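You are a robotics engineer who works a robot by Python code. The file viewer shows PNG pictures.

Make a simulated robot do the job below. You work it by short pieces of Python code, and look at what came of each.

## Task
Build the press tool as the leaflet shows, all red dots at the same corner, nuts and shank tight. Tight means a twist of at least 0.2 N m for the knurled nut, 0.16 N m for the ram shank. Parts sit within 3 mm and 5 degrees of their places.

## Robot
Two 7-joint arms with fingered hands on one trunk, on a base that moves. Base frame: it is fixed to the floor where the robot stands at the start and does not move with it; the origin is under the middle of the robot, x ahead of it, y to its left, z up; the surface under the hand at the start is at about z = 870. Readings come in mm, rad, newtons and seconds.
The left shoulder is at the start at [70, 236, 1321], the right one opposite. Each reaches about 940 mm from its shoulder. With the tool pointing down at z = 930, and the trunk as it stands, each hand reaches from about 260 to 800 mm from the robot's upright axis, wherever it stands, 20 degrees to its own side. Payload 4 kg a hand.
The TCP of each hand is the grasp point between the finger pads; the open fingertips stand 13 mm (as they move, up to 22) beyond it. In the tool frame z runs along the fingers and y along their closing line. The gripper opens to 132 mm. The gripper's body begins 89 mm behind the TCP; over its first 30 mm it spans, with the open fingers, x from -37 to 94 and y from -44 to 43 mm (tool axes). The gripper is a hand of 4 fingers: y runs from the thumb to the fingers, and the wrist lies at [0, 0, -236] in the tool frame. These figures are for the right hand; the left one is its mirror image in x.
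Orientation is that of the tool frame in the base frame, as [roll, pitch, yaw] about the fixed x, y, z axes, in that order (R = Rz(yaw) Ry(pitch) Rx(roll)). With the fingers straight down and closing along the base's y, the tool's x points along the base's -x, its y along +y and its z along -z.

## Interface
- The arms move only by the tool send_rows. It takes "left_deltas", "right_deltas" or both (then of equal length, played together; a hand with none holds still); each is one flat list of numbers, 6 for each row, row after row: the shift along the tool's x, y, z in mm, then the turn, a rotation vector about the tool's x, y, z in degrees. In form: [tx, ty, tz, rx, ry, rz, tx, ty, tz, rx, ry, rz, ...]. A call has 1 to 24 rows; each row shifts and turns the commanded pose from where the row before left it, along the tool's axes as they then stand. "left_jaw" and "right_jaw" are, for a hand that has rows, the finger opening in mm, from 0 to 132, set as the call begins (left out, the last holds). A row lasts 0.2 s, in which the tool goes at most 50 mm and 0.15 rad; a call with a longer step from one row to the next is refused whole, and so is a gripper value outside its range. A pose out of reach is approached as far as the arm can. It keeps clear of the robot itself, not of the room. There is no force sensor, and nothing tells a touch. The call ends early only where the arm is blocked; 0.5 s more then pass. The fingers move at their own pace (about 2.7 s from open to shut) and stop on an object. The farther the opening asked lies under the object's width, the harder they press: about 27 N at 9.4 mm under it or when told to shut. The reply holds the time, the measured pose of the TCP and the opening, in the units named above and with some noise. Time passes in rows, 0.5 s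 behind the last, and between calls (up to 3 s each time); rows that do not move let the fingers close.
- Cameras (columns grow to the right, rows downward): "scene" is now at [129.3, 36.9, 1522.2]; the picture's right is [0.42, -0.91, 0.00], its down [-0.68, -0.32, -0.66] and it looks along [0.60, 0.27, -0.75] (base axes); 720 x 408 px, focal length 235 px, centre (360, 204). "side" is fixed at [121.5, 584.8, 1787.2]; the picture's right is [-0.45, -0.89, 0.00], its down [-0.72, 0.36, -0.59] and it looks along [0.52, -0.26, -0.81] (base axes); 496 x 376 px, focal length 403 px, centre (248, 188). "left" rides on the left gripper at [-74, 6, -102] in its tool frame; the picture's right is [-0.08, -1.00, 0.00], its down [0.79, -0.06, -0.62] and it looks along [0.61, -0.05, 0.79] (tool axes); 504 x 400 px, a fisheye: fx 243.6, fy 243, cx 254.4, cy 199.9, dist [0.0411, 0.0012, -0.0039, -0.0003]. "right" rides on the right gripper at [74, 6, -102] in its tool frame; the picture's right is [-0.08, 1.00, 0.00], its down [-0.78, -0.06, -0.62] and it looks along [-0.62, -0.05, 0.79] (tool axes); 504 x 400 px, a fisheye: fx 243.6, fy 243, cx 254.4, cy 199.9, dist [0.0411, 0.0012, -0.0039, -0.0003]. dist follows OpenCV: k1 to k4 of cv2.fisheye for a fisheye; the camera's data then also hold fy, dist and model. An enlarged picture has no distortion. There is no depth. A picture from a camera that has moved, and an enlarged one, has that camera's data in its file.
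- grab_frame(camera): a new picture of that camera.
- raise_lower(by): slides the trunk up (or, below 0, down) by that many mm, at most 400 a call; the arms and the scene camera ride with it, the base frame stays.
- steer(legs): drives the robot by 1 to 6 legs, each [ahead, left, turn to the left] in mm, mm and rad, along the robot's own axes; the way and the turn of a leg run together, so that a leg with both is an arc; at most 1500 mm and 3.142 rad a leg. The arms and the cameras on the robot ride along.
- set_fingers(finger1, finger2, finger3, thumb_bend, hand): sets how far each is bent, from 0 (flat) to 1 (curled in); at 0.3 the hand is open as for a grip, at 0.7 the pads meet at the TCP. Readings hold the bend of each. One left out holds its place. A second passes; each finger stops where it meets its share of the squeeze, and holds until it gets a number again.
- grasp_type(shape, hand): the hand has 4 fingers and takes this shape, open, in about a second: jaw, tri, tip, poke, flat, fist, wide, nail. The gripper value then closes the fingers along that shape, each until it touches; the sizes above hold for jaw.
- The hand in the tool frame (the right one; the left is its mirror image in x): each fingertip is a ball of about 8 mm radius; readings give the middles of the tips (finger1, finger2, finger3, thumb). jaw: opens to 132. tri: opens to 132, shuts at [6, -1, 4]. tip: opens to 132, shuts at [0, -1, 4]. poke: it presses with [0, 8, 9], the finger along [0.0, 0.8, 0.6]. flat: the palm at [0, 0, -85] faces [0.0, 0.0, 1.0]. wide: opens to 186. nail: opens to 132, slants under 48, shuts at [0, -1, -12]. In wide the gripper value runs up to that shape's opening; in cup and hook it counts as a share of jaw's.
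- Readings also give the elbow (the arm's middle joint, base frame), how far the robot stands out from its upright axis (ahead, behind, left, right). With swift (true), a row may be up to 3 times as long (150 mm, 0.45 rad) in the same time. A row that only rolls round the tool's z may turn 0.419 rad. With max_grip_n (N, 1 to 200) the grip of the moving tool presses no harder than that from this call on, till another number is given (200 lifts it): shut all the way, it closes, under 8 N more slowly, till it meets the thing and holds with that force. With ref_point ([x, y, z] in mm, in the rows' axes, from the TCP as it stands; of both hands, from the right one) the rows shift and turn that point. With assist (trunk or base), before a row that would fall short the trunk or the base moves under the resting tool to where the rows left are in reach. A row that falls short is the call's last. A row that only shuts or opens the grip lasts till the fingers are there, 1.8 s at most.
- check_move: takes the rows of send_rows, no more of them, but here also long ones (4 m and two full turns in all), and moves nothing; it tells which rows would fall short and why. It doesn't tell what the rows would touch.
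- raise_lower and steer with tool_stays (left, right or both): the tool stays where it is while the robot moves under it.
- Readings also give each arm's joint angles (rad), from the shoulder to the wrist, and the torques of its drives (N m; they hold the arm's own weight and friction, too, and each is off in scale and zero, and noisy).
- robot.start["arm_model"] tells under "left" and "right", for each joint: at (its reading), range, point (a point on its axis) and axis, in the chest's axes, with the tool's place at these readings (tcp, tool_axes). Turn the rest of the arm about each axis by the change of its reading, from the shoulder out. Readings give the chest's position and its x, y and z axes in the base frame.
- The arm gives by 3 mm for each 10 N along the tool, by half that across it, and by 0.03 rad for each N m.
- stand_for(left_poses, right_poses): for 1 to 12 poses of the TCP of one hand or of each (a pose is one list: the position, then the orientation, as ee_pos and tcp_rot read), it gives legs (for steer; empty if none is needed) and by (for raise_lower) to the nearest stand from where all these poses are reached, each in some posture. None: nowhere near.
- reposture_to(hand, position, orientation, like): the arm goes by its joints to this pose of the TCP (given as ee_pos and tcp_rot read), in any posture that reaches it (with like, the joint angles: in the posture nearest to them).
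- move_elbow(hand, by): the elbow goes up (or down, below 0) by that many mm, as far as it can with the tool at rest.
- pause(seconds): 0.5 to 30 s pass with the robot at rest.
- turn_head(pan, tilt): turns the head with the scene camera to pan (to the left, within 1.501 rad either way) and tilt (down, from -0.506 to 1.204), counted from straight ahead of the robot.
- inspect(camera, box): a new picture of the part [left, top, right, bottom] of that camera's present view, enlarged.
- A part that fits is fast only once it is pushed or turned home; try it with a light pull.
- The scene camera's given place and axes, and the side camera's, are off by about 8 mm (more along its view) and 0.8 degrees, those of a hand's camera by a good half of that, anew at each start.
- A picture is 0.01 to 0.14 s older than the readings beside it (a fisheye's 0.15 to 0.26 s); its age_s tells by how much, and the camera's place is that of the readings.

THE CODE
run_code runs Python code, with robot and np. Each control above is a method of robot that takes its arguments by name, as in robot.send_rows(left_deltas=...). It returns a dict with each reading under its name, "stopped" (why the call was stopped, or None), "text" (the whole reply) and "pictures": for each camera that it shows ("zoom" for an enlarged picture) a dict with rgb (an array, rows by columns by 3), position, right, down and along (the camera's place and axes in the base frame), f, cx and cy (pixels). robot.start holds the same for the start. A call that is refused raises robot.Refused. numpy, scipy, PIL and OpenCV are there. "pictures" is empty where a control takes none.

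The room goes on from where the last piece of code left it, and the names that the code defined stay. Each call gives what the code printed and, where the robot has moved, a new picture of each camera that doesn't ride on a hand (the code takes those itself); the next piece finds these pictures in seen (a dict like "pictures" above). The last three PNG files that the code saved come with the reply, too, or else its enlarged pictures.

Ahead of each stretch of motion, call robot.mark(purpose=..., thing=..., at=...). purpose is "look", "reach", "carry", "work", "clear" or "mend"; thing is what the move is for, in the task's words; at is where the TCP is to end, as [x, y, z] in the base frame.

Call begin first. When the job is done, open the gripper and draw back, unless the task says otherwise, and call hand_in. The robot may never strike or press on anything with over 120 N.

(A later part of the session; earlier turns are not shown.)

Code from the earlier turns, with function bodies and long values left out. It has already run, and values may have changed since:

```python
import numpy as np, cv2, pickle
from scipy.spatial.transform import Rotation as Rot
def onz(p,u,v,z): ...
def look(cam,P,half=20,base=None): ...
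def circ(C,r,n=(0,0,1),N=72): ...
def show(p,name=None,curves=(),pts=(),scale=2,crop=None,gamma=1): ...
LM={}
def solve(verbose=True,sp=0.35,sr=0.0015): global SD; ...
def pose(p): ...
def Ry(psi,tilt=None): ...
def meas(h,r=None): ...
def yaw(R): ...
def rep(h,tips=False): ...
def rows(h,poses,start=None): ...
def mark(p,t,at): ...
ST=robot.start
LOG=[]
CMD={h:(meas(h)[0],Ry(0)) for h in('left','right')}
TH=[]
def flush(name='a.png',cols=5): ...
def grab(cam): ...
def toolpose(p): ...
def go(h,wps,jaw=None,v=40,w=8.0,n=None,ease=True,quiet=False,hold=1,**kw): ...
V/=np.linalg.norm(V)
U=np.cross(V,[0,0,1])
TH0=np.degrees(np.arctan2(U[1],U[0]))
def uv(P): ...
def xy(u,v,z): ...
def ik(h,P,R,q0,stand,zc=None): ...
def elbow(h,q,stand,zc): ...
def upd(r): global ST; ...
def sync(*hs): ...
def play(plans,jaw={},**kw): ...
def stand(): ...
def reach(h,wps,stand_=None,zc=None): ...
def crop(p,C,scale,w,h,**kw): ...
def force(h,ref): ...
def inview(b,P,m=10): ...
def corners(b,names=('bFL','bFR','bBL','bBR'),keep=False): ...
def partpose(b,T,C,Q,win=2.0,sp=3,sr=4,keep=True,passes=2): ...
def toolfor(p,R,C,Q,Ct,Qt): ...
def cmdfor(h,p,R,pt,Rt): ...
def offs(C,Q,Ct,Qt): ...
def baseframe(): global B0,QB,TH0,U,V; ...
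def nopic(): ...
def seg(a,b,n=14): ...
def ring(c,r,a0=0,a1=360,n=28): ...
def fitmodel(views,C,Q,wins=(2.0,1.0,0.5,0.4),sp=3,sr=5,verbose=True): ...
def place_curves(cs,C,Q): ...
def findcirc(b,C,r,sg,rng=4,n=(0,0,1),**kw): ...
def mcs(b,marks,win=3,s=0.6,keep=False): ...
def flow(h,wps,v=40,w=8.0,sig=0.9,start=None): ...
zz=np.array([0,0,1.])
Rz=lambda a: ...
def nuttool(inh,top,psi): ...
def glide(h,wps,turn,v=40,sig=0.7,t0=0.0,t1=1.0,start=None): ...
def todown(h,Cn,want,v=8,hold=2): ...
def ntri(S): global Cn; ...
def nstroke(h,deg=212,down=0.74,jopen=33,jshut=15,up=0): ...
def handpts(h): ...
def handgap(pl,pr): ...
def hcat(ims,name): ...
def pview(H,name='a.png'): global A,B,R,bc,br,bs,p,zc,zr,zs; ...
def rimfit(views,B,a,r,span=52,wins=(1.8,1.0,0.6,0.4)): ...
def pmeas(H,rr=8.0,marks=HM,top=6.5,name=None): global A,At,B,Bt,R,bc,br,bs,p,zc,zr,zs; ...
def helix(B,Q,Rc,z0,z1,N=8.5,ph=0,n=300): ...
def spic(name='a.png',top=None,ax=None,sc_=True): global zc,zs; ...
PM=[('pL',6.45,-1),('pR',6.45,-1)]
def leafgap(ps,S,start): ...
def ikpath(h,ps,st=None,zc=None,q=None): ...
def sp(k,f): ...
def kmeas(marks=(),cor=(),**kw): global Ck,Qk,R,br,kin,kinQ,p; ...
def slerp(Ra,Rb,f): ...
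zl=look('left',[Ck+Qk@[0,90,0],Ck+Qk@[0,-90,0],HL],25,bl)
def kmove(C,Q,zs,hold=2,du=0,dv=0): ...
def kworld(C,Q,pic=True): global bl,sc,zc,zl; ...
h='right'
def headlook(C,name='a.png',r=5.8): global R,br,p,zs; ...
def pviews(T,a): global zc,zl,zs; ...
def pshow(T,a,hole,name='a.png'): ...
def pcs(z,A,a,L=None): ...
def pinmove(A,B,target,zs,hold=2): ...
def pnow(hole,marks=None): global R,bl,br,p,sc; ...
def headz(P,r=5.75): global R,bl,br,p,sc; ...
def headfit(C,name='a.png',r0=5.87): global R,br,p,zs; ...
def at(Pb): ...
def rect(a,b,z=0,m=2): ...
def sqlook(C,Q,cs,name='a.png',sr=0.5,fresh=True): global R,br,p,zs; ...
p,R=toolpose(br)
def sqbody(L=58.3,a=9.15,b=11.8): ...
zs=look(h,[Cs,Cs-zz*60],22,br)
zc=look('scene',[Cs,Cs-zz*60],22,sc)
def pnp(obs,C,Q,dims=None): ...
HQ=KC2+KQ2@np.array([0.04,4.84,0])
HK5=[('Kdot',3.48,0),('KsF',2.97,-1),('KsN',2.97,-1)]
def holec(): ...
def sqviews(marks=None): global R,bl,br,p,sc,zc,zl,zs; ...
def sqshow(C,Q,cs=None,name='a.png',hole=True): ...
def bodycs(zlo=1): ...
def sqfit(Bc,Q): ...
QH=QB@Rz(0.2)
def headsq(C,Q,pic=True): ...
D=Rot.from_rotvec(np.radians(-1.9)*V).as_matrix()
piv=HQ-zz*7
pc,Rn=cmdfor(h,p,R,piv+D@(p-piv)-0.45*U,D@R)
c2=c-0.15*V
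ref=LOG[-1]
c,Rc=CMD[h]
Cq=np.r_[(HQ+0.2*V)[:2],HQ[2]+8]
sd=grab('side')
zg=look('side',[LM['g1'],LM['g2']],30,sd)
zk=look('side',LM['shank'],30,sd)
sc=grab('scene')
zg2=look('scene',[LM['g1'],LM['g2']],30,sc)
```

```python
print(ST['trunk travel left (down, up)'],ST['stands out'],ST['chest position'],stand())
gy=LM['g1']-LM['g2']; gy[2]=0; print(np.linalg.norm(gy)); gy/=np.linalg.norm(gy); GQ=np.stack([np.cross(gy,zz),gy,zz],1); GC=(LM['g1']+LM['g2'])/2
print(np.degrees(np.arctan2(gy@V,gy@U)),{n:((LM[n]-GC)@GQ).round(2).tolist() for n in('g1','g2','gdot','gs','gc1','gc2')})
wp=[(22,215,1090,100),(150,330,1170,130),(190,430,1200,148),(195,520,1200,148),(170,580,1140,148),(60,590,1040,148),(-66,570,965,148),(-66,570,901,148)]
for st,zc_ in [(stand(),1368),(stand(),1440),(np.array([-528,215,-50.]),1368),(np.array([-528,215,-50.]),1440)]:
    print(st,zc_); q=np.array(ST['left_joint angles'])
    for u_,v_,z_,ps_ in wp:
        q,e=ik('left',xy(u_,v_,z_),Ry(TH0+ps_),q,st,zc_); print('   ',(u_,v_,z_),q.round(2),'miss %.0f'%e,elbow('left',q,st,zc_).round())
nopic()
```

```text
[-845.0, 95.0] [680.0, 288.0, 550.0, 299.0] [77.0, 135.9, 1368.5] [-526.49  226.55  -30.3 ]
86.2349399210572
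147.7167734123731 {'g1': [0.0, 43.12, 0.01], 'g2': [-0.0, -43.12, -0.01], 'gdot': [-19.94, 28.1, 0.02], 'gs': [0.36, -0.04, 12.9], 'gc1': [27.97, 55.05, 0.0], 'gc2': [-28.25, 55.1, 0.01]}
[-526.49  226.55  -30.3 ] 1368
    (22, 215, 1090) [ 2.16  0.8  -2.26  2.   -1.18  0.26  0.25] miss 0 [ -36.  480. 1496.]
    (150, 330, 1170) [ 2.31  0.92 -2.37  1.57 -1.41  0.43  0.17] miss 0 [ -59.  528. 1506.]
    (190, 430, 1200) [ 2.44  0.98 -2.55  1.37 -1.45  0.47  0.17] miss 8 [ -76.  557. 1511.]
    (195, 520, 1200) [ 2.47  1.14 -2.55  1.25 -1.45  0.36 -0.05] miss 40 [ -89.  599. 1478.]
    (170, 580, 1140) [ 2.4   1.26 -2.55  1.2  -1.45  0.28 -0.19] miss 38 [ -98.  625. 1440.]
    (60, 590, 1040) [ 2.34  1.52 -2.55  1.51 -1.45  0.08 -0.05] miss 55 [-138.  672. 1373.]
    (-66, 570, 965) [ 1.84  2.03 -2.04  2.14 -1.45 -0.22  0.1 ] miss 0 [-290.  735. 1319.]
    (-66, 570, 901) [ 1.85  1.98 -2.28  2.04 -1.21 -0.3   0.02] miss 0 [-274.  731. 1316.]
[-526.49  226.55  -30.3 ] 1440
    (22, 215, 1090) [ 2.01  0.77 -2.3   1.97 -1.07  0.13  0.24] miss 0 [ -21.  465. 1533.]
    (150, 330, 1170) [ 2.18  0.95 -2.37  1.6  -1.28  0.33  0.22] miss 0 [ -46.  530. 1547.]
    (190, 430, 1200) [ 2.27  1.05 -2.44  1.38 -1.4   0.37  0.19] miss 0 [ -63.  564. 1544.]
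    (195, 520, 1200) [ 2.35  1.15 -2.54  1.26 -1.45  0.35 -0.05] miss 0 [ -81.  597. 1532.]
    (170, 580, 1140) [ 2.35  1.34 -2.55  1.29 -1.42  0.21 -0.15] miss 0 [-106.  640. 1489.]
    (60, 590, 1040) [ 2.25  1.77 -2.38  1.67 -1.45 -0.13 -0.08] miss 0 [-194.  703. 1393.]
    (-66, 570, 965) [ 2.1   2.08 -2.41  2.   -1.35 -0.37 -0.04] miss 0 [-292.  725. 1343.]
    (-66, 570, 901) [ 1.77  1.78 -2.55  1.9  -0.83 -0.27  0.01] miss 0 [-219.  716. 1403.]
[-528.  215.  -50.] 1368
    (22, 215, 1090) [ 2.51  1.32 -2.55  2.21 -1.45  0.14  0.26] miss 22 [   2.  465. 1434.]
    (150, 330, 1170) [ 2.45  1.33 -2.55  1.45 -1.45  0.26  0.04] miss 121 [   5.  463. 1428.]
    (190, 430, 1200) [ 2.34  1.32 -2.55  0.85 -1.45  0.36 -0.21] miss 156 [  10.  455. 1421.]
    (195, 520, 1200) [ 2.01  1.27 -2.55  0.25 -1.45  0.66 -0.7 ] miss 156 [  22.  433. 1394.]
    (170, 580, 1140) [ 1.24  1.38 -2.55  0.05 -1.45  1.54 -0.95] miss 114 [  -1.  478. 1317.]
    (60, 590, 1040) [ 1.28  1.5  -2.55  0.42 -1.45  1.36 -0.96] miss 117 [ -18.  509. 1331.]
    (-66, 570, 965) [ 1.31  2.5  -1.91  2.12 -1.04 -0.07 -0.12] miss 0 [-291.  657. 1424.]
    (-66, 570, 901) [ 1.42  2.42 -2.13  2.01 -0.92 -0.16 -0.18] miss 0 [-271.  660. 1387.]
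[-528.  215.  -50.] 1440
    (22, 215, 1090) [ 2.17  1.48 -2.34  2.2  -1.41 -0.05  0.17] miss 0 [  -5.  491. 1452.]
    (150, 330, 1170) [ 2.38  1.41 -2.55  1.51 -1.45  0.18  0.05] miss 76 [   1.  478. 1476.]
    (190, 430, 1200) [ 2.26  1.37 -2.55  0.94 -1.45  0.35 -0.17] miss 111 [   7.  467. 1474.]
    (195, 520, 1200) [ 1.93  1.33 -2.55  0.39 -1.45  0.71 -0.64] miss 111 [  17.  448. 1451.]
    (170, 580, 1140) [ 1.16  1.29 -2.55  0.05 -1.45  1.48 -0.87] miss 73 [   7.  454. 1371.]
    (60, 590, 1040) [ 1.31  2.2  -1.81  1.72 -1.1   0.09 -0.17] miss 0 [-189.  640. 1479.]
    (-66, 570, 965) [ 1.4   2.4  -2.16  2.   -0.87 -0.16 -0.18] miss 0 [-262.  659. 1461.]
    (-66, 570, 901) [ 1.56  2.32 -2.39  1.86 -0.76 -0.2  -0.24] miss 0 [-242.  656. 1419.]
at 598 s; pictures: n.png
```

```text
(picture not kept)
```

```python
mark('clear','square punch',meas('right')[0]+zz*80)
upd(robot.raise_lower(by=80)); sync(); upd(robot.grasp_type(shape='jaw',hand='left')); rep('left',True); rep('right'); print(ST['chest position'])
h='left'; RG=Ry(TH0+147.7); c,Rc=CMD[h]
wout=[(xy(150,340,1185),slerp(Rc,RG,.6)),(xy(185,430,1205),RG),(xy(188,530,1203),RG),(xy(160,590,1135),RG),(xy(60,595,1045),RG),(xy(-55,575,985),RG),(np.r_[GC[:2],958],RG,22)]
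po=flow(h,wout,v=44,sig=0.7)
old=ST['left_fingertips']; ST['left_fingertips']=[[-23,50,5],[0,50,5],[23,50,5],[0,-50,4]]; HP=handpts('left'); ST['left_fingertips']=old
print(len(po),leafgap(po,HP,CMD[h])); ikpath(h,po)
print(robot.check_move(left_deltas=rows(h,po[:24]))['text'][:300])
c,Rc=CMD['right']
pr=glide('right',[(xy(-60,-90,1085),26),(xy(-130,-170,1085),26)],140,t0=0.15); N=len(pr); pr=[(q,slerp(Q,Ry(yaw(Q)),min(1,(i+1)/4))) for i,(q,Q) in enumerate(pr)]
print(len(pr),handgap(po,pr)[:10]); reach('right',[(xy(-130,-170,1085),TH0+50)]); nopic()
```

```text
left t 600.6 pos [ 601.1  294.3 1165.9] yaw 118.41 tilt [0.13 0.24] | meas-cmd [-0.3  0.5  1.2] [0. 0. 0.] | w 128.5 q [ 2.16  0.8  -2.26  2.02 -1.19  0.26  0.27]
  tips [[-23.0, 76.0, 4.2], [0.3, 72.6, 4.9], [22.6, 75.4, 4.7], [-0.3, -70.7, 4.7]] bend [0.29, 0.31, 0.29, 0.32]
right t 600.6 pos [ 645.    89.6 1083.2] yaw -72.21 tilt [ 1.58 -1.93] | meas-cmd [-0.4  0.5  0.9] [0. 0. 0.] | w 36.3 q [ 1.72 -0.12 -2.03  1.18 -1.14  0.3   2.38]
[79.2, 136.1, 1447.2]
21 [189, 176, 160, 132, 103, 73, 45, 37, 42, 32, 23, 29, 41, 46, 56, 66, 68, 62, 58, 55, 54]
[(np.float64(0.0), 0.28, 5), (np.float64(0.0), 0.26, 5), (np.float64(0.0), 0.23, 5), (np.float64(0.0), 0.2, 5), (np.float64(0.0), 0.18, 5), (np.float64(0.0), 0.15, 5), (np.float64(0.0), 0.11, 5), (np.float64(0.0), 0.07, 5), (np.float64(0.0), 0.04, 5), (np.float64(0.0), 0.02, 5), (np.float64(0.0), 0.02, 3), (np.float64(0.0), 0.02, 3), (np.float64(0.0), 0.02, 5), (np.float64(0.0), 0.02, 5), (np.float64(0.0), 0.06, 5), (np.float64(0.0), 0.09, 5), (np.float64(0.0), 0.12, 5), (np.float64(0.0), 0.16, 5), (np.float64(0.0), 0.21, 3), (np.float64(0.0), 0.16, 3), (np.float64(0.0), 0.15, 3)]
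left hand would fall short: row 14, 15, 16, 17, 18 (row 14: joint 3, 5 at its end (1 is at the shoulder); short by 44.0 mm and 0.0 rad; another posture of the arm reaches the last pose; with assist the robot looks for a place from which the rows are in reach)
left fingertips at the last pose, as now
11 [75, 93, 149, 201, 248, 314, 378, 450, 526, 594]
   [-130. -170. 1085.] [ 2.06  0.23 -2.53  1.72 -0.69  0.37  0.02] miss 0.0 elbow [-347. -224. 1585.]
at 601 s; pictures: scene, side, n.png
```

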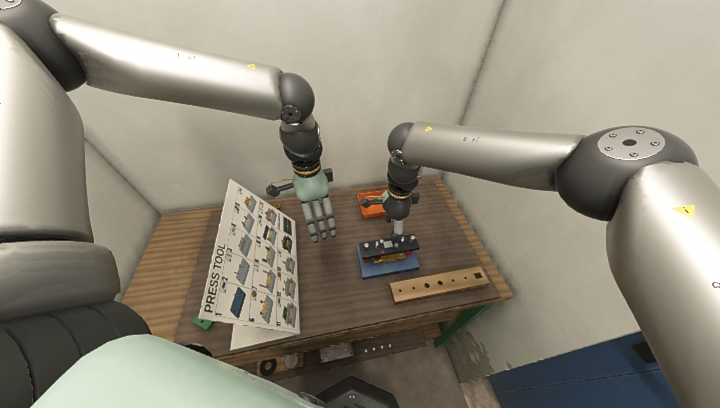

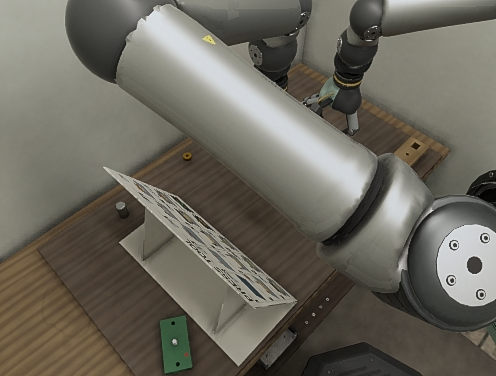

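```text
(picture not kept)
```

```python
c,Rc=CMD[h]
for var in [[(190,535,1203),(192,580,1130),(178,585,1040),(90,585,975)],[(195,535,1200),(200,572,1130),(190,578,1020),(100,580,965)]]:
    wout=[(xy(150,340,1185),slerp(Rc,RG,.6)),(xy(188,430,1205),RG)]+[(xy(*w),RG) for w in var]+[(xy(-30,573,960),RG),(np.r_[GC[:2],955],RG,24)]
    po=flow(h,wout,v=44,sig=0.7); print(len(po),leafgap(po,HP,CMD[h])); print(robot.check_move(left_deltas=rows(h,po[:24]))['text'][:330])
nopic()
```

```text
23 [189, 177, 161, 135, 107, 78, 49, 38, 41, 36, 23, 21, 29, 35, 53, 64, 65, 64, 60, 57, 55, 55, 54]
every row is in reach
left fingertips at the last pose, as now bent (base frame): [[366.0, 537.0, 951.0], [389.0, 534.0, 951.0], [411.0, 526.0, 951.0], [425.0, 673.0, 951.0]]
23 [189, 177, 160, 133, 105, 74, 46, 37, 42, 32, 19, 19, 24, 35, 53, 58, 60, 59, 58, 57, 55, 55, 54]
every row is in reach
left fingertips at the last pose, as now bent (base frame): [[366.0, 538.0, 952.0], [389.0, 534.0, 952.0], [411.0, 526.0, 952.0], [424.0, 674.0, 952.0]]
at 601 s; pictures: scene, side, n.png
```

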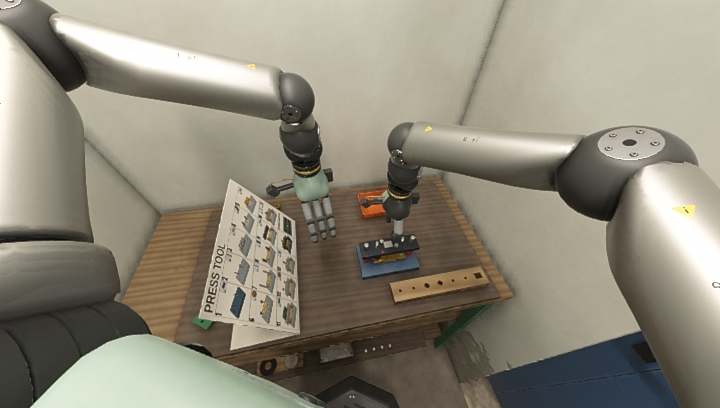

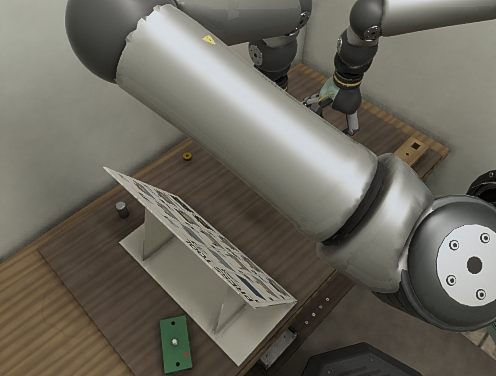

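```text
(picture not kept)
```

```python
wout=[(xy(150,340,1185),slerp(Rc,RG,.6)),(xy(188,435,1205),RG)]+[(xy(*w),RG) for w in [(190,548,1203),(190,594,1128),(176,592,1040),(90,587,975)]]+[(xy(-30,573,962),RG),(np.r_[GC[:2],957],RG,24)]
po=flow(h,wout,v=45,sig=0.7); print(len(po),leafgap(po,HP,CMD[h])); t_=robot.check_move(left_deltas=rows(h,po[:24]))['text']; print(t_[:200]); assert t_.startswith('every row')
mark('clear','square punch',pr[-1][0]); play({'right':pr},swift=True); rep('right'); print(uv(ST['right_elbow']))
mark('reach','green top plate',np.r_[GC[:2],898]); play({h:po},{h:76},max_grip_n=200); rep(h,True)
GM=[('g1',4.3,1),('g2',4.3,1),('gdot',3.48,0),('gs',3.9,-1)]
bl=grab(h); p,R=toolpose(bl)
for n,r,sg in GM:
    if inview(bl,LM[n]): z,C2,r2,inl=findcirc(bl,LM[n],r,sg,5); print(n,uv(C2)-uv(LM[n]),round(r2,2),round(inl,2))
show(bl,'a.png',scale=2,gamma=0.8,pts=[LM[n] for n in('g1','g2','gdot','gs','gc1','gc2')])
```

```text
22 [189, 176, 158, 129, 100, 67, 40, 37, 39, 34, 30, 36, 43, 53, 67, 69, 66, 62, 58, 55, 54, 54]
every row is in reach
left fingertips at the last pose, as now bent (base frame): [[366.0, 537.0, 953.0], [389.0, 534.0, 953.0], [411.0, 526.0, 953.0], [424.0, 673.0, 953.0]]
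right t 603.3 pos [ 575.4 -117.8 1087.4] yaw 68.04 tilt [ 0.16 -0.22] | meas-cmd [-1.26 -0.33  2.4 ] [ 0.16 -0.22  0.25] | w 36.3 q [ 1.9   0.39 -2.22  1.7  -1.02  0.24 -0.13]
[-367.22 -270.2  1530.9 ]
left t 608.6 pos [406.5 604.9 958.9] yaw 165.85 tilt [-0.    0.12] | meas-cmd [-0.68 -0.46  1.9 ] [-0.    0.12  0.05] | w 75.9 q [ 1.55  1.87 -2.19  2.02 -0.98 -0.26  0.04]
  tips [[-22.6, 45.7, 5.1], [0.1, 45.9, 5.0], [23.0, 45.8, 5.0], [0.1, -48.4, 4.2]] bend [0.47, 0.47, 0.47, 0.48]
g1 [-1.45 -0.73  0.  ] 4.43 1.0
g2 [-1.28 -1.29  0.  ] 4.45 1.0
gdot [-1.66 -0.99  0.  ] 3.49 1.0
gs [-1.06 -1.58  0.  ] 4.03 1.0
at 609 s; pictures: scene, side, a.png
```

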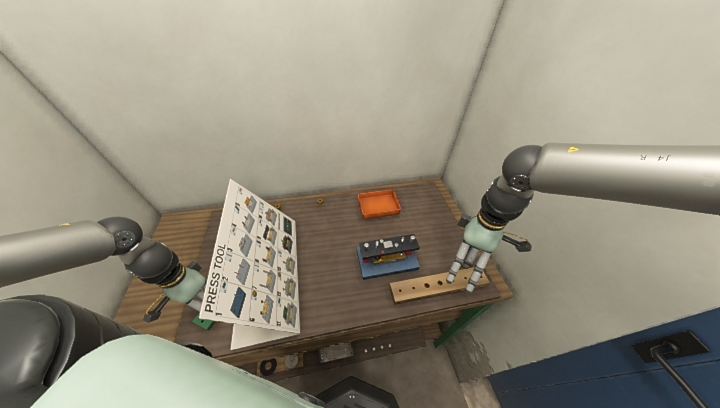

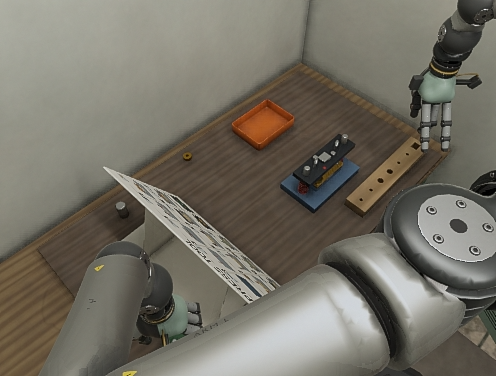

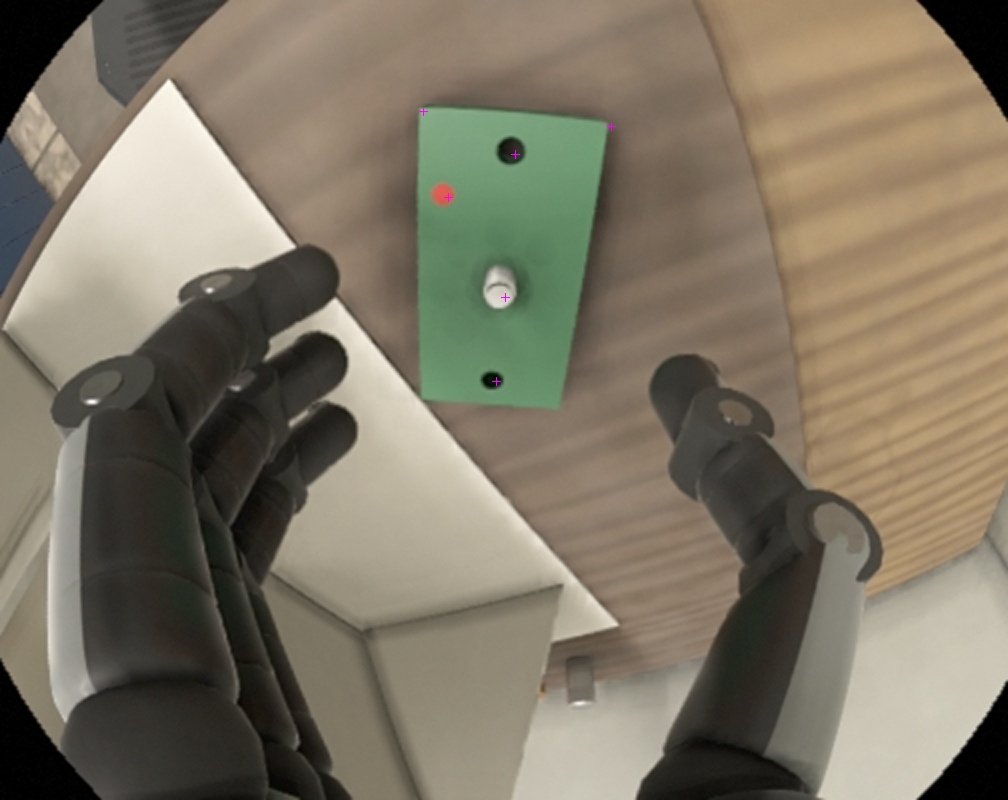

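```python
GT={'g1':(np.array([0,43.12,0.]),4.42,1),'g2':(np.array([0,-43.12,0.]),4.42,1),'gdot':(np.array([-19.94,28.1,0]),3.48,0),'gs':(np.array([0,0,12.9]),4.0,-1)}
Cg,Qg=partpose(bl,GT,GC+(-1.4*U-1.0*V),GQ,sr=0.5); flush('b.png'); offs(Cg,Qg,GC,GQ); print(uv(Cg))
e0,e1=[uv(onz(bl,u_/2,v_/2,886.5)) for u_,v_ in[(170,80),(617,626)]]; print(e0,e1)
Rt=Ry(TH0+np.degrees(np.arctan2(Qg[:,1]@V,Qg[:,1]@U)))
for t in [(-23,46,0),(0,46,0),(23,46,0)]:
    q=uv(Cg+Rt@np.array(t,float)); print(q.round(),'gap',q[1]-8-np.interp(q[0],[e0[0],e1[0]],[e0[1],e1[1]]))
zk=look(h,xy(292,459,910),40,bl); show(zk,'a.png',scale=1.5,gamma=0.8,pts=[xy(292,459,930),xy(292,459,884.5),LM['N4']])
```

```text
part [('g1', 4.33, 0.07), ('g2', 4.45, 0.02), ('gdot', 3.44, 0.08), ('gs', 3.99, 0.08)] sd [0.09 0.05 0.23] [0.26 0.17 0.06]
part off: u -2.00 v -0.60 z 2.13 | about u 0.64 v 0.79 z -0.28
[-68.56 569.11 902.37]
[-193.63  502.87  886.5 ] [231.42 510.42 886.5 ]
[-113.  543.  902.] gap 30.41345827010315
[-93. 530. 902.] gap 17.690803559700726
[-74. 518. 902.] gap 4.968148849298132
at 609 s; pictures: b.png, a.png
```

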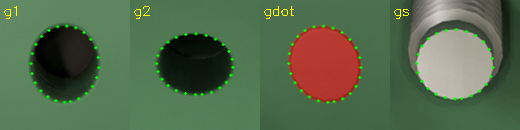

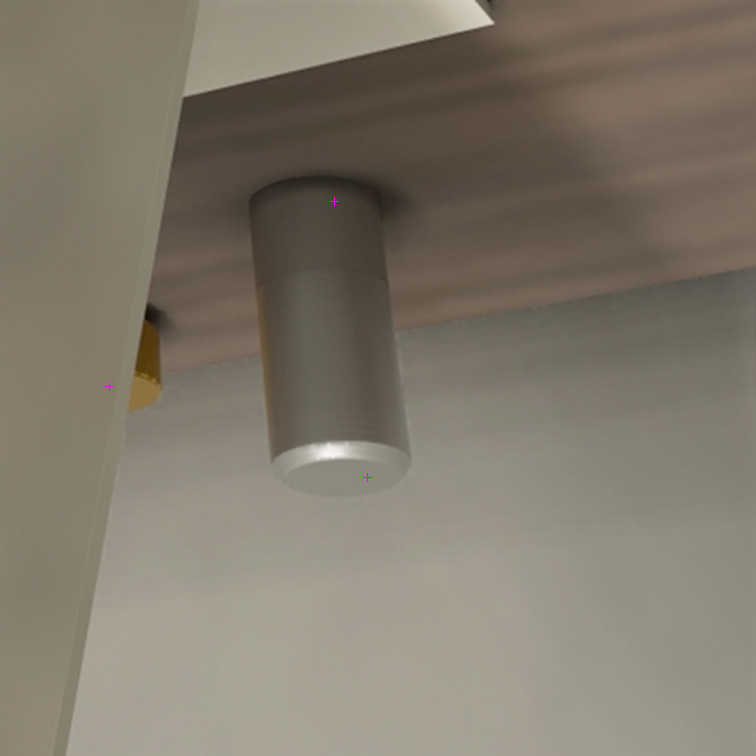

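```python
shk_view=(zk,340/1.5,476/1.5)
pt=Cg+Rt@np.array([0,0.5,0]); pt[2]=Cg[2]+2.5
pc,Rn=cmdfor(h,p,R,pt,Rt); go(h,[(np.r_[pc[:2],935],Rn,18),(pc,Rn,15)],hold=2)
GS={n:GT[n] for n in GT}
bl=grab(h); p,R=toolpose(bl); Cg,Qg=partpose(bl,GS,Cg,Qg,sr=1.0); TH.clear(); print('in tool',R.T@(Cg-p),'rel',np.degrees(Rot.from_matrix(R.T@Qg@(Rt.T@GQ).T).as_rotvec()),uv(Cg))
show(bl,'a.png',scale=2,gamma=0.8)
```

```text
left t 610.1 pos [403.8 602.  905.7] yaw 165.85 tilt [0.01 0.17] | meas-cmd [-2.22 -2.14  2.73] [-0.1   0.28  0.26] | w 75.9 q [ 1.31  1.7  -2.21  1.92 -0.69 -0.24  0.07]
part [('g1', 4.29, 0.18), ('g2', 4.43, 0.03), ('gdot', 3.42, 0.13), ('gs', 3.99, 0.1)] sd [0.11 0.06 0.2 ] [0.29 0.16 0.07]
in tool [ 0.24 -1.99  2.7 ] rel [ 0.72 -1.07  0.47] [-69.56 569.12 902.99]
at 610 s; pictures: scene, side, a.png
```

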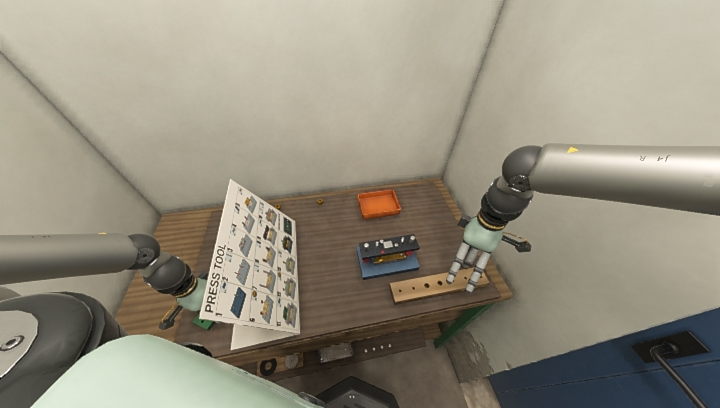

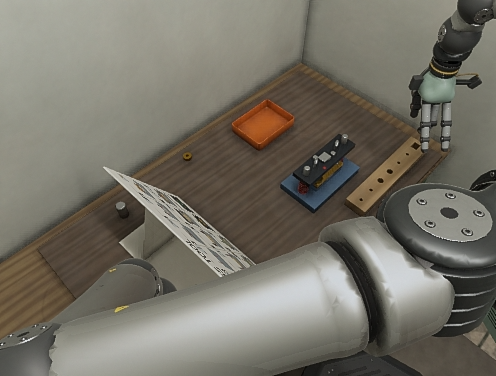

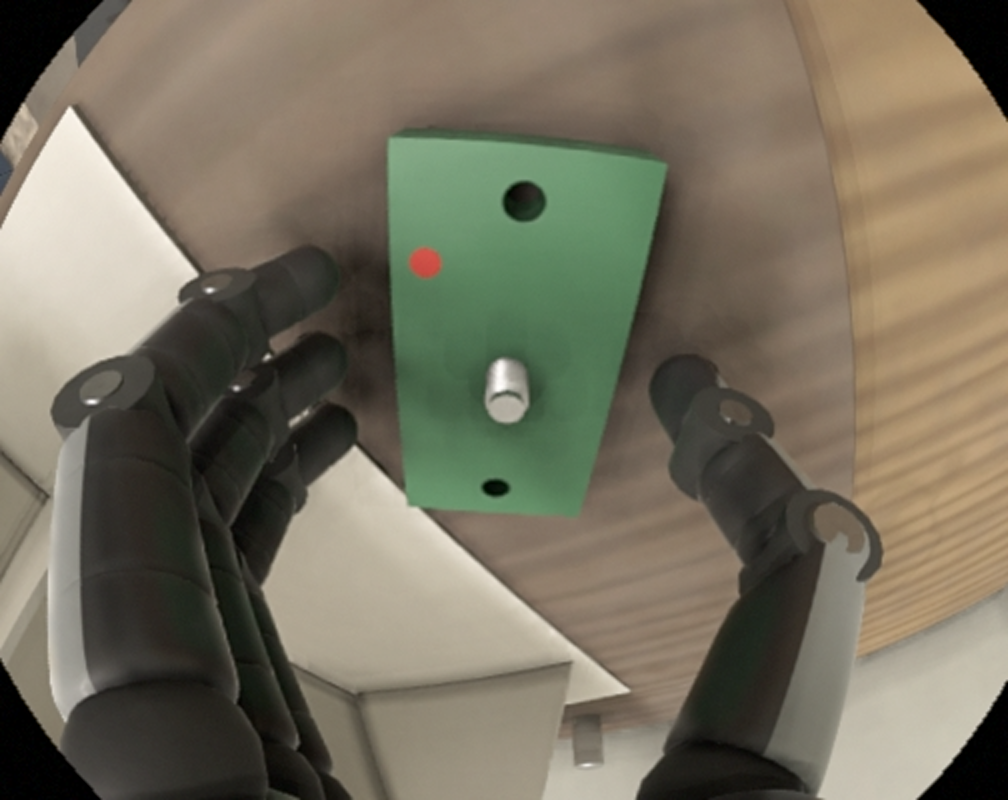

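```python
GW,GLn=28.0,55.05
GCS=[ring([0,43.12,0],4.42),ring([0,-43.12,0],4.42),ring([-19.94,28.1,0],3.48),seg([-GW,52,0],[-GW,-52,0],30),seg([GW,52,0],[GW,-52,0],30),seg([-25,-GLn,0],[25,-GLn,0]),seg([-25,GLn,0],[25,GLn,0])]
zg=look(h,[Cg+Qg@[0,55,0],Cg+Qg@[0,-55,0]],34,bl)
C1,Q1=fitmodel([(zg,GCS)],Cg-zz*1.5,GQ@Rz(-0.3),sp=3,sr=1,wins=(2.5,1.5,0.8,0.5,0.4)); print('in tool',R.T@(C1-p),uv(C1)); offs(C1,Q1,GC,GQ)
z,C2,r2,inl=findcirc(bl,C1+Q1@[0,0,12.9],4.0,-1,3); o=pose(z)[0]; d=(C2-o); 
for hh in (12,13,14,15,16): X=o+d*((C1+Q1[:,2]*hh-o)@Q1[:,2])/(d@Q1[:,2]); print(hh,((X-C1)@Q1).round(2),round(r2*np.linalg.norm(X-o)/np.linalg.norm(d),2))
show(zg,'a.png',scale=1.8,gamma=0.8,curves=place_curves(GCS,C1,Q1))
```

```text
model inl 0.99 n 172 sd [0.02 0.02 0.04] [0.12 0.05 0.02]
in tool [ 0.98 -1.98  4.26] [-68.94 568.71 901.43]
part off: u -2.38 v -1.00 z 1.19 | about u -0.08 v -0.08 z -0.20
12 [ 0.09 -1.69 12.  ] 4.07
13 [ 0.04 -0.87 13.  ] 4.02
14 [-0.02 -0.04 14.  ] 3.97
15 [-0.07  0.78 15.  ] 3.93
16 [-0.13  1.6  16.  ] 3.88
at 610 s; pictures: a.png
```

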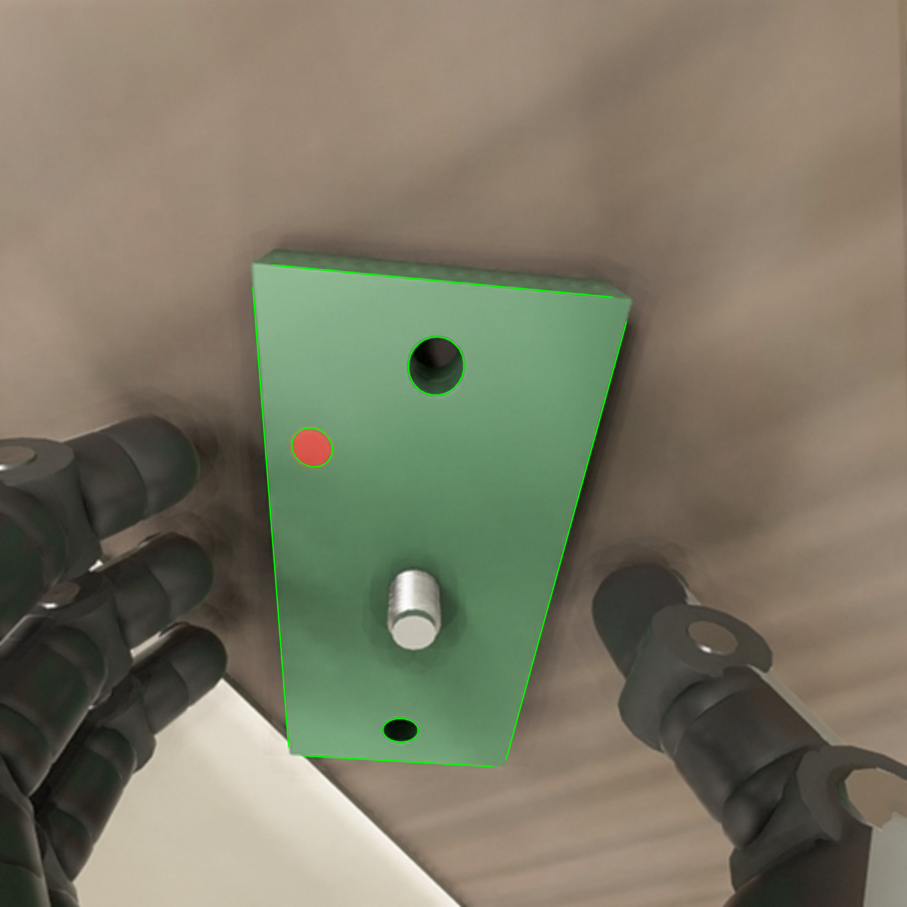

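```python
GT['gs']=(np.array([0,0,14.0]),3.97,-1); Cg,Qg=C1,Q1
c,Rc=CMD[h]; c2=c+Rc@np.array([0.9,-1.4,6.3]); ref=LOG[-1]
play({h:[(c+(c2-c)*0.6,Rc),(c2,Rc)]}); play({h:[(c2,Rc)]*4},{h:0},max_grip_n=200); rep(h,True); refG=LOG[-1]; print(force(h,ref))
gin=np.array([0.1,-0.5,-2.0]); ginQ=R.T@Qg
GCH=[ring([0,43.12,0],4.42),ring([0,-43.12,0],4.42),ring([-19.94,28.1,0],3.48),ring([0,0,14],3.97),seg([-GW,52,0],[-GW,36,0],10),seg([GW,52,0],[GW,14,0],14),seg([GW,-24,0],[GW,-52,0],10),seg([-25,-GLn,0],[25,-GLn,0]),seg([-25,GLn,0],[25,GLn,0])]
def gmeas(marks=(),cor=(),name='a.png',wins=(2.0,1.0,0.6,0.4)):
    global bl,p,R,Cg,Qg,gin,ginQ,zg
    bl=grab('left')
    if marks: mcs(bl,marks)
    if cor: corners(bl,cor)
    if marks or cor: solve(False)
    p,R=toolpose(bl); C=p+R@gin; Q=R@ginQ; zg=look('left',[C+Q@[0,55,0],C+Q@[0,-55,0]],34,bl)
    Cg,Qg=fitmodel([(zg,GCH)],C,Q,sp=2,sr=1.5,wins=wins); k2=R.T@(Cg-p)
    print('in tool',k2,'turn in grip',np.degrees(Rot.from_matrix(R.T@Qg@ginQ.T).as_rotvec()),'uv',uv(Cg)); gin=k2; ginQ=R.T@Qg
    if name: show(zg,name,scale=1.6,gamma=0.8,curves=place_curves(GCH,Cg,Qg))
gmeas(name='b.png'); assert gin[2]<0 and 48<ST['left_gripper_width']<58
mark('carry','green top plate',xy(0,0,1040))
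play({h:[(c2+zz*d,Rc) for d in (2,6,12,19,25,28,28,28)]}); rep(h,True); print(force(h,refG)); gmeas()
```

```text
left t 613.0 pos [406.7 603.9 897.8] yaw 165.79 tilt [-0.2   0.29] | meas-cmd [-0.55 -1.38  1.12] [-0.31  0.39  0.2 ] | w 50.3 q [ 1.3   1.68 -2.23  1.9  -0.66 -0.23  0.07]
  tips [[-22.7, 33.9, 4.5], [0.3, 33.0, 4.8], [23.1, 32.9, 4.9], [-0.8, -35.3, 2.8]] bend [0.55, 0.55, 0.55, 0.54]
[ 1.07  0.84 -4.1 ]
model inl 0.97 n 174 sd [0.02 0.02 0.04] [0.1  0.05 0.03]
in tool [-0.57 -0.98 -2.66] turn in grip [-0.13 -0.2   0.01] uv [-67.41 569.61 900.46]
left t 614.7 pos [407.8 604.7 926.4] yaw 165.79 tilt [-0.17  0.16] | meas-cmd [ 0.55 -0.58  1.72] [-0.28  0.26  0.2 ] | w 50.5 q [ 1.32  1.75 -2.15  1.96 -0.77 -0.24  0.06]
  tips [[-22.7, 33.9, 4.5], [0.3, 33.0, 4.8], [23.1, 32.9, 4.9], [-0.8, -35.3, 2.8]] bend [0.55, 0.55, 0.55, 0.54]
[-0.52 -1.04  5.89]
model inl 0.97 n 174 sd [0.02 0.02 0.04] [0.1  0.05 0.03]
in tool [-0.56 -0.96 -2.35] turn in grip [0.17 0.16 0.05] uv [-66.12 570.02 928.75]
at 615 s; pictures: scene, side, b.png, a.png
```

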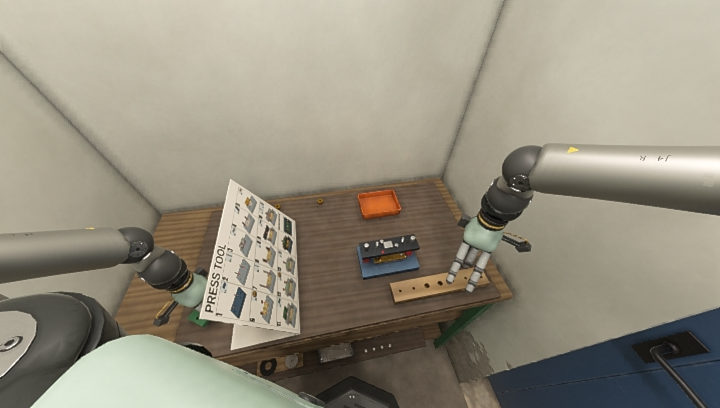

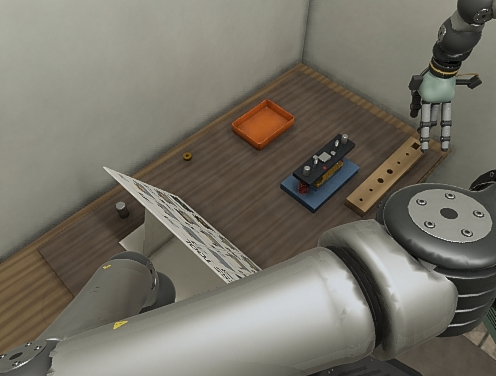

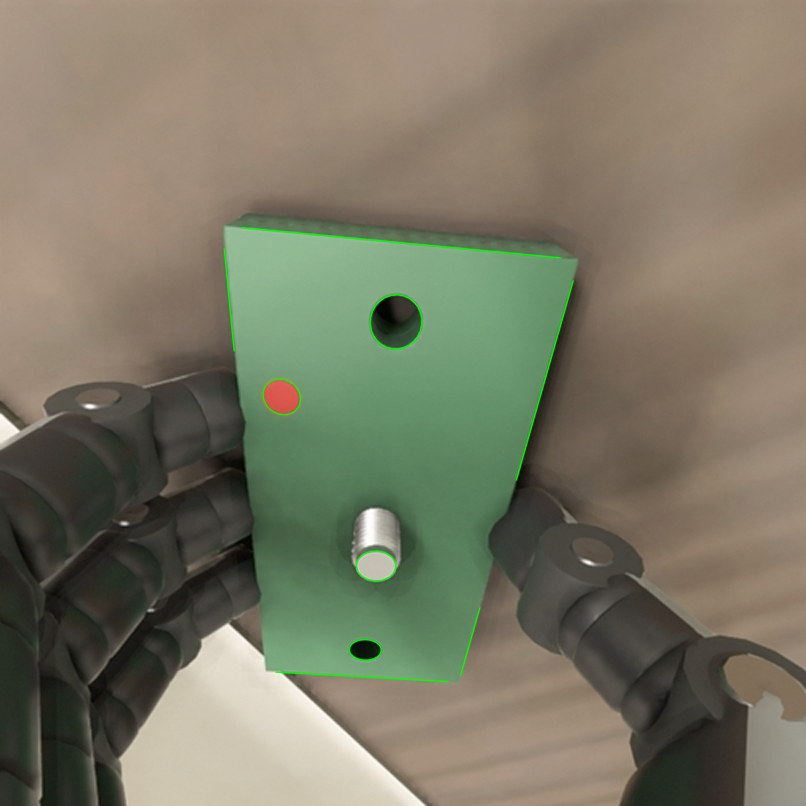

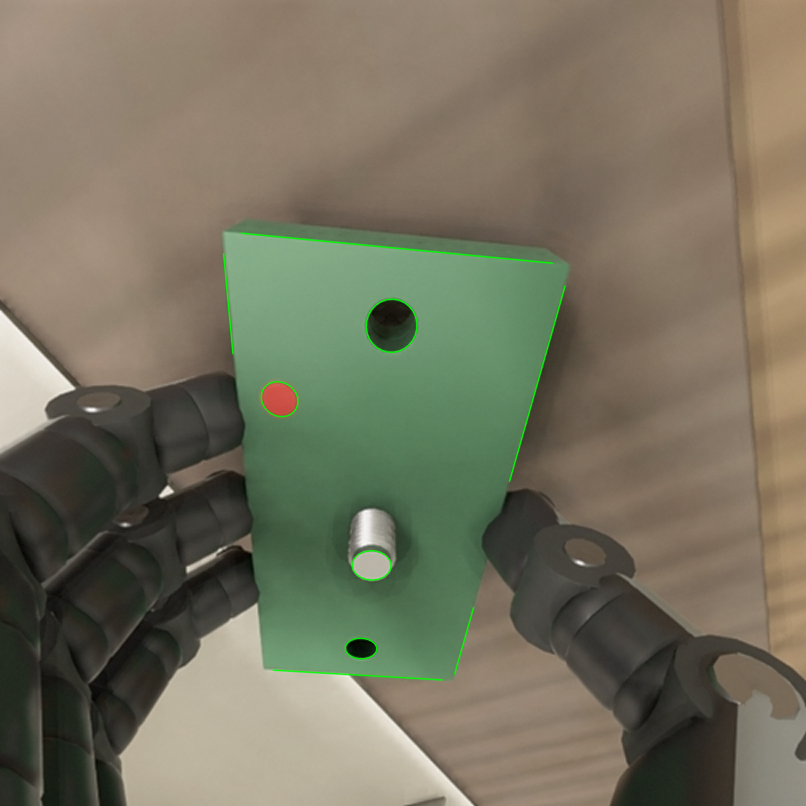

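```python
c,Rc=CMD[h]
PLT=np.array([[x,y,z,3] for x in(-55,0,55) for y in(-28,28) for z in(-2,13)],float); HP=np.r_[handpts(h),PLT]
p1=flow(h,[(xy(-30,575,965),None,26),(xy(90,590,980),None,38),(xy(174,597,1035),None,38)],sig=0.8)
pt,Rt=toolfor(p,R,Cg,Qg,xy(0.1,-0.15,1042),QB@Rz(0.2)); pc,Rn=cmdfor(h,p,R,pt,Rt)
p2=flow(h,[(xy(190,598,1128),None),(xy(191,555,1207),None),(xy(188,425,1213),None),(xy(120,260,1150),slerp(Rc,Rn,.4)),(np.r_[pc[:2],1075]+V*30+U*15,Rn),(pc,Rn,22)],v=40,sig=0.7,start=p1[-1])
print(len(p1),len(p2),leafgap(p1,HP,CMD[h]),leafgap(p2,HP,p1[-1]))
t_=robot.check_move(left_deltas=rows(h,p1[1::2]+p2[:12]+p2[13::2]))['text']; print(t_[:330]); assert t_.startswith('every row')
play({h:p1+[p1[-1]]}); rep(h,True); gmeas(name='a.png')
```

```text
11 24 [54, 55, 57, 58, 61, 66, 70, 72, 74, 75, 75] [73, 66, 58, 56, 44, 38, 38, 42, 43, 38, 42, 62, 84, 106, 130, 154, 179, 204, 229, 255, 276, 286, 290, 291]
left hand would fall short: row 20, 21, 22, 23 (row 20: joint 1, 2 at its end (1 is at the shoulder); short by 36.0 mm and 0.07 rad; another posture of the arm reaches the last pose; with assist the robot looks for a place from which the rows are in reach)
left fingertips at the last pose, as now bent (base frame): [[608.0, 95.0
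Traceback (most recent call last):
  File "code300", line 7, in <module>
    t_=robot.check_move(left_deltas=rows(h,p1[1::2]+p2[:12]+p2[13::2]))['text']; print(t_[:330]); assert t_.startswith('every row')
                                                                                                         ~~~~~~~~~~~~~^^^^^^^^^^^^^
AssertionError
at 615 s; pictures: scene, side
```

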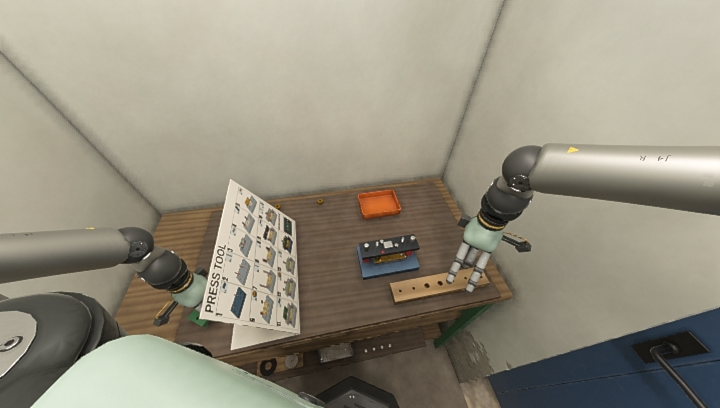

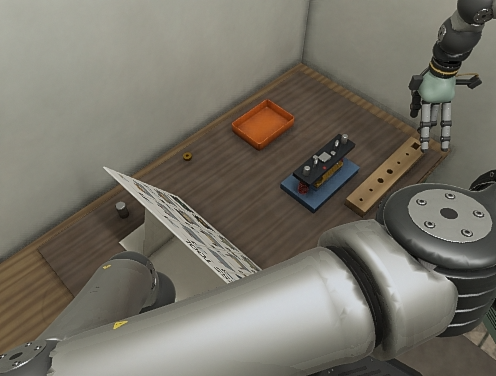

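```python
play({h:p1+[p1[-1]]}); rep(h,True); gmeas(name='a.png'); print(uv(ST['left_elbow']),ST['chest position'])
print(robot.check_move(left_deltas=rows(h,p2))['text'][:400])
```

```text
left t 617.7 pos [ 628.4  706.9 1037.1] yaw 165.62 tilt [ 0.06 -0.13] | meas-cmd [1.04 0.88 2.1 ] [-0.05 -0.03  0.03] | w 50.4 q [ 1.46  1.39 -1.78  1.16 -1.27  0.1  -0.24]
  tips [[-23.0, 31.3, 5.0], [0.1, 31.7, 4.8], [23.5, 32.1, 5.3], [-0.8, -35.3, 2.8]] bend [0.55, 0.55, 0.55, 0.54]
model inl 0.94 n 174 sd [0.02 0.02 0.04] [0.1  0.05 0.03]
in tool [-0.54 -1.   -2.11] turn in grip [-0.07  0.09 -0.02] uv [ 175.33  598.64 1039.21]
[ -97.83  638.47 1434.1 ] [77.7, 136.8, 1449.1]
left hand would fall short: row 6 (row 6: joint 3, 5 at its end (1 is at the shoulder); short by 6.0 mm and 0.0 rad; another posture of the arm reaches the last pose; with assist the robot looks for a place from which the rows are in reach)
left fingertips at the last pose, as now bent (base frame): [[609.0, 95.0, 1034.0], [616.0, 73.0, 1034.0], [623.0, 51.0, 1034.0], [680.0, 94.0, 1036.0]]
at 618 s; pictures: scene, side, a.png
```

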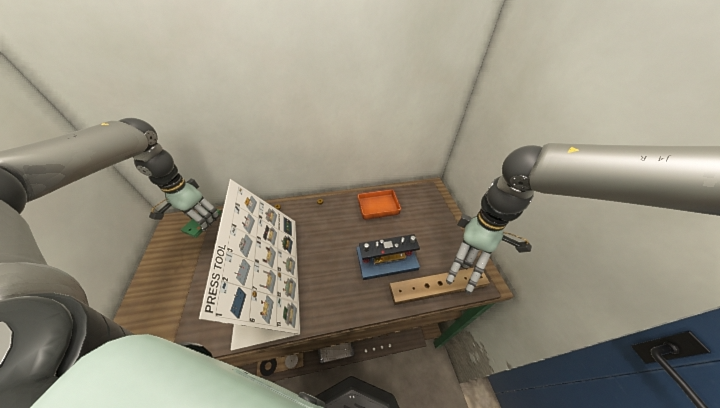

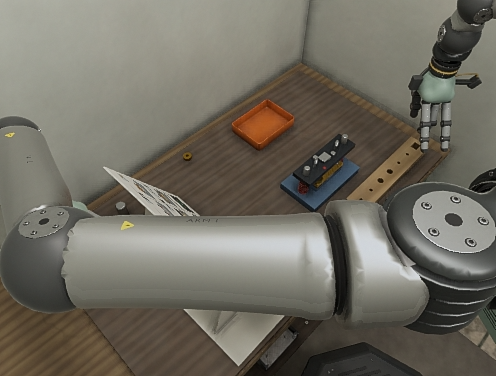

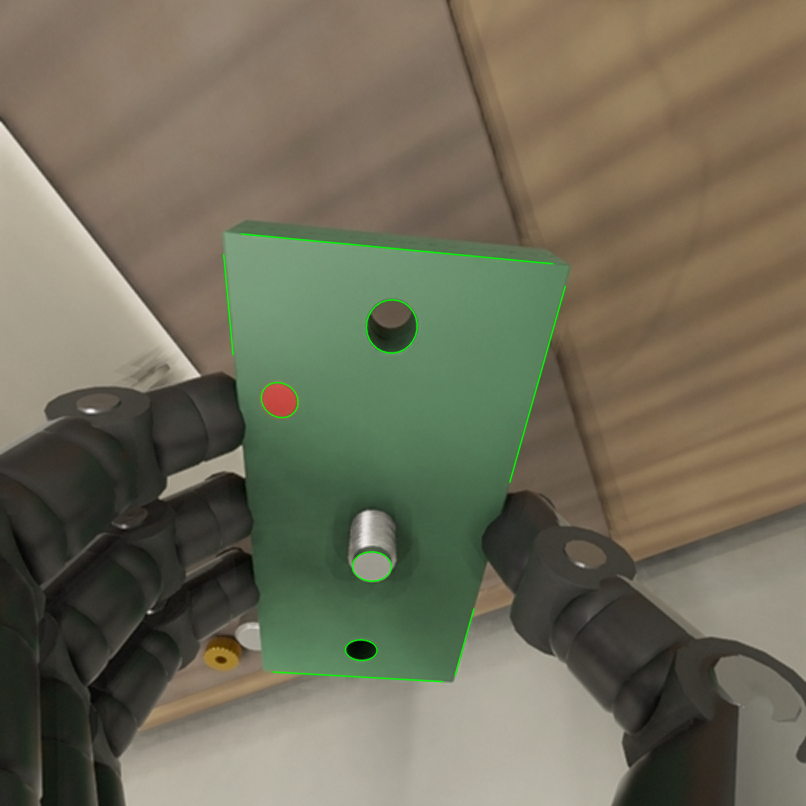

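```python
c,Rc=CMD[h]; pt,Rt=toolfor(p,R,Cg,Qg,xy(0.1,-0.15,1042),QB@Rz(0.2)); pc,Rn=cmdfor(h,p,R,pt,Rt)
p2=flow(h,[(xy(191,592,1125),None),(xy(192,545,1201),None),(xy(188,425,1209),None),(xy(120,260,1150),slerp(Rc,Rn,.4)),(np.r_[pc[:2],1075]+V*30+U*15,Rn),(pc,Rn,22)],v=40,sig=0.7)
print(len(p2),leafgap(p2,HP,CMD[h])); t_=robot.check_move(left_deltas=rows(h,p2))['text']; print(t_[:200]); assert t_.startswith('every row')
print(handgap(p2,[CMD['right']])[-4:])
play({h:p2}); rep(h,True); gmeas(name=None)
show(bl,'a.png',scale=2,gamma=0.8,curves=[circ(LM[n],r) for n,r,s in HK5+PM]); br=grab('right'); zr=look('right',[xy(0,90,980),xy(0,-90,980),xy(0,0,1050)],25,br); show(zr,'b.png',scale=2,gamma=0.7,curves=[circ(LM[n],r) for n,r,s in HK5+PM])
sc=grab('scene'); zc=look('scene',[xy(0,90,980),xy(0,-90,980),xy(0,0,1050)],20,sc); show(zc,'c.png',scale=2,gamma=0.7,curves=[circ(LM[n],r) for n,r,s in HK5+PM])
```

```text
24 [73, 65, 54, 50, 35, 28, 31, 38, 38, 35, 43, 65, 87, 110, 134, 158, 182, 207, 232, 257, 278, 288, 291, 292]
every row is in reach
left fingertips at the last pose, as now bent (base frame): [[608.0, 94.0, 1034.0], [615.0, 72.0, 1034.0], [622.0, 50.0, 1034.0], [679.0, 93.0, 1036.0]]
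[119, 107, 98, 97]
left t 623.1 pos [ 645.6   81.1 1038.4] yaw 108.38 tilt [0.32 0.32] | meas-cmd [-0.13 -1.59  0.61] [0.15 0.01 0.06] | w 50.4 q [ 1.73  0.18 -2.15  1.42 -1.05  0.23  0.22]
  tips [[-23.0, 31.3, 5.0], [0.1, 31.7, 4.8], [23.5, 32.1, 5.3], [-0.8, -35.3, 2.8]] bend [0.55, 0.55, 0.55, 0.54]
model inl 0.98 n 174 sd [0.02 0.02 0.04] [0.05 0.1  0.03]
in tool [-0.13 -1.12 -1.76] turn in grip [0.03 0.05 0.01] uv [  -1.65   -2.56 1040.15]
at 623 s; pictures: scene, side, a.png, b.png, c.png
```

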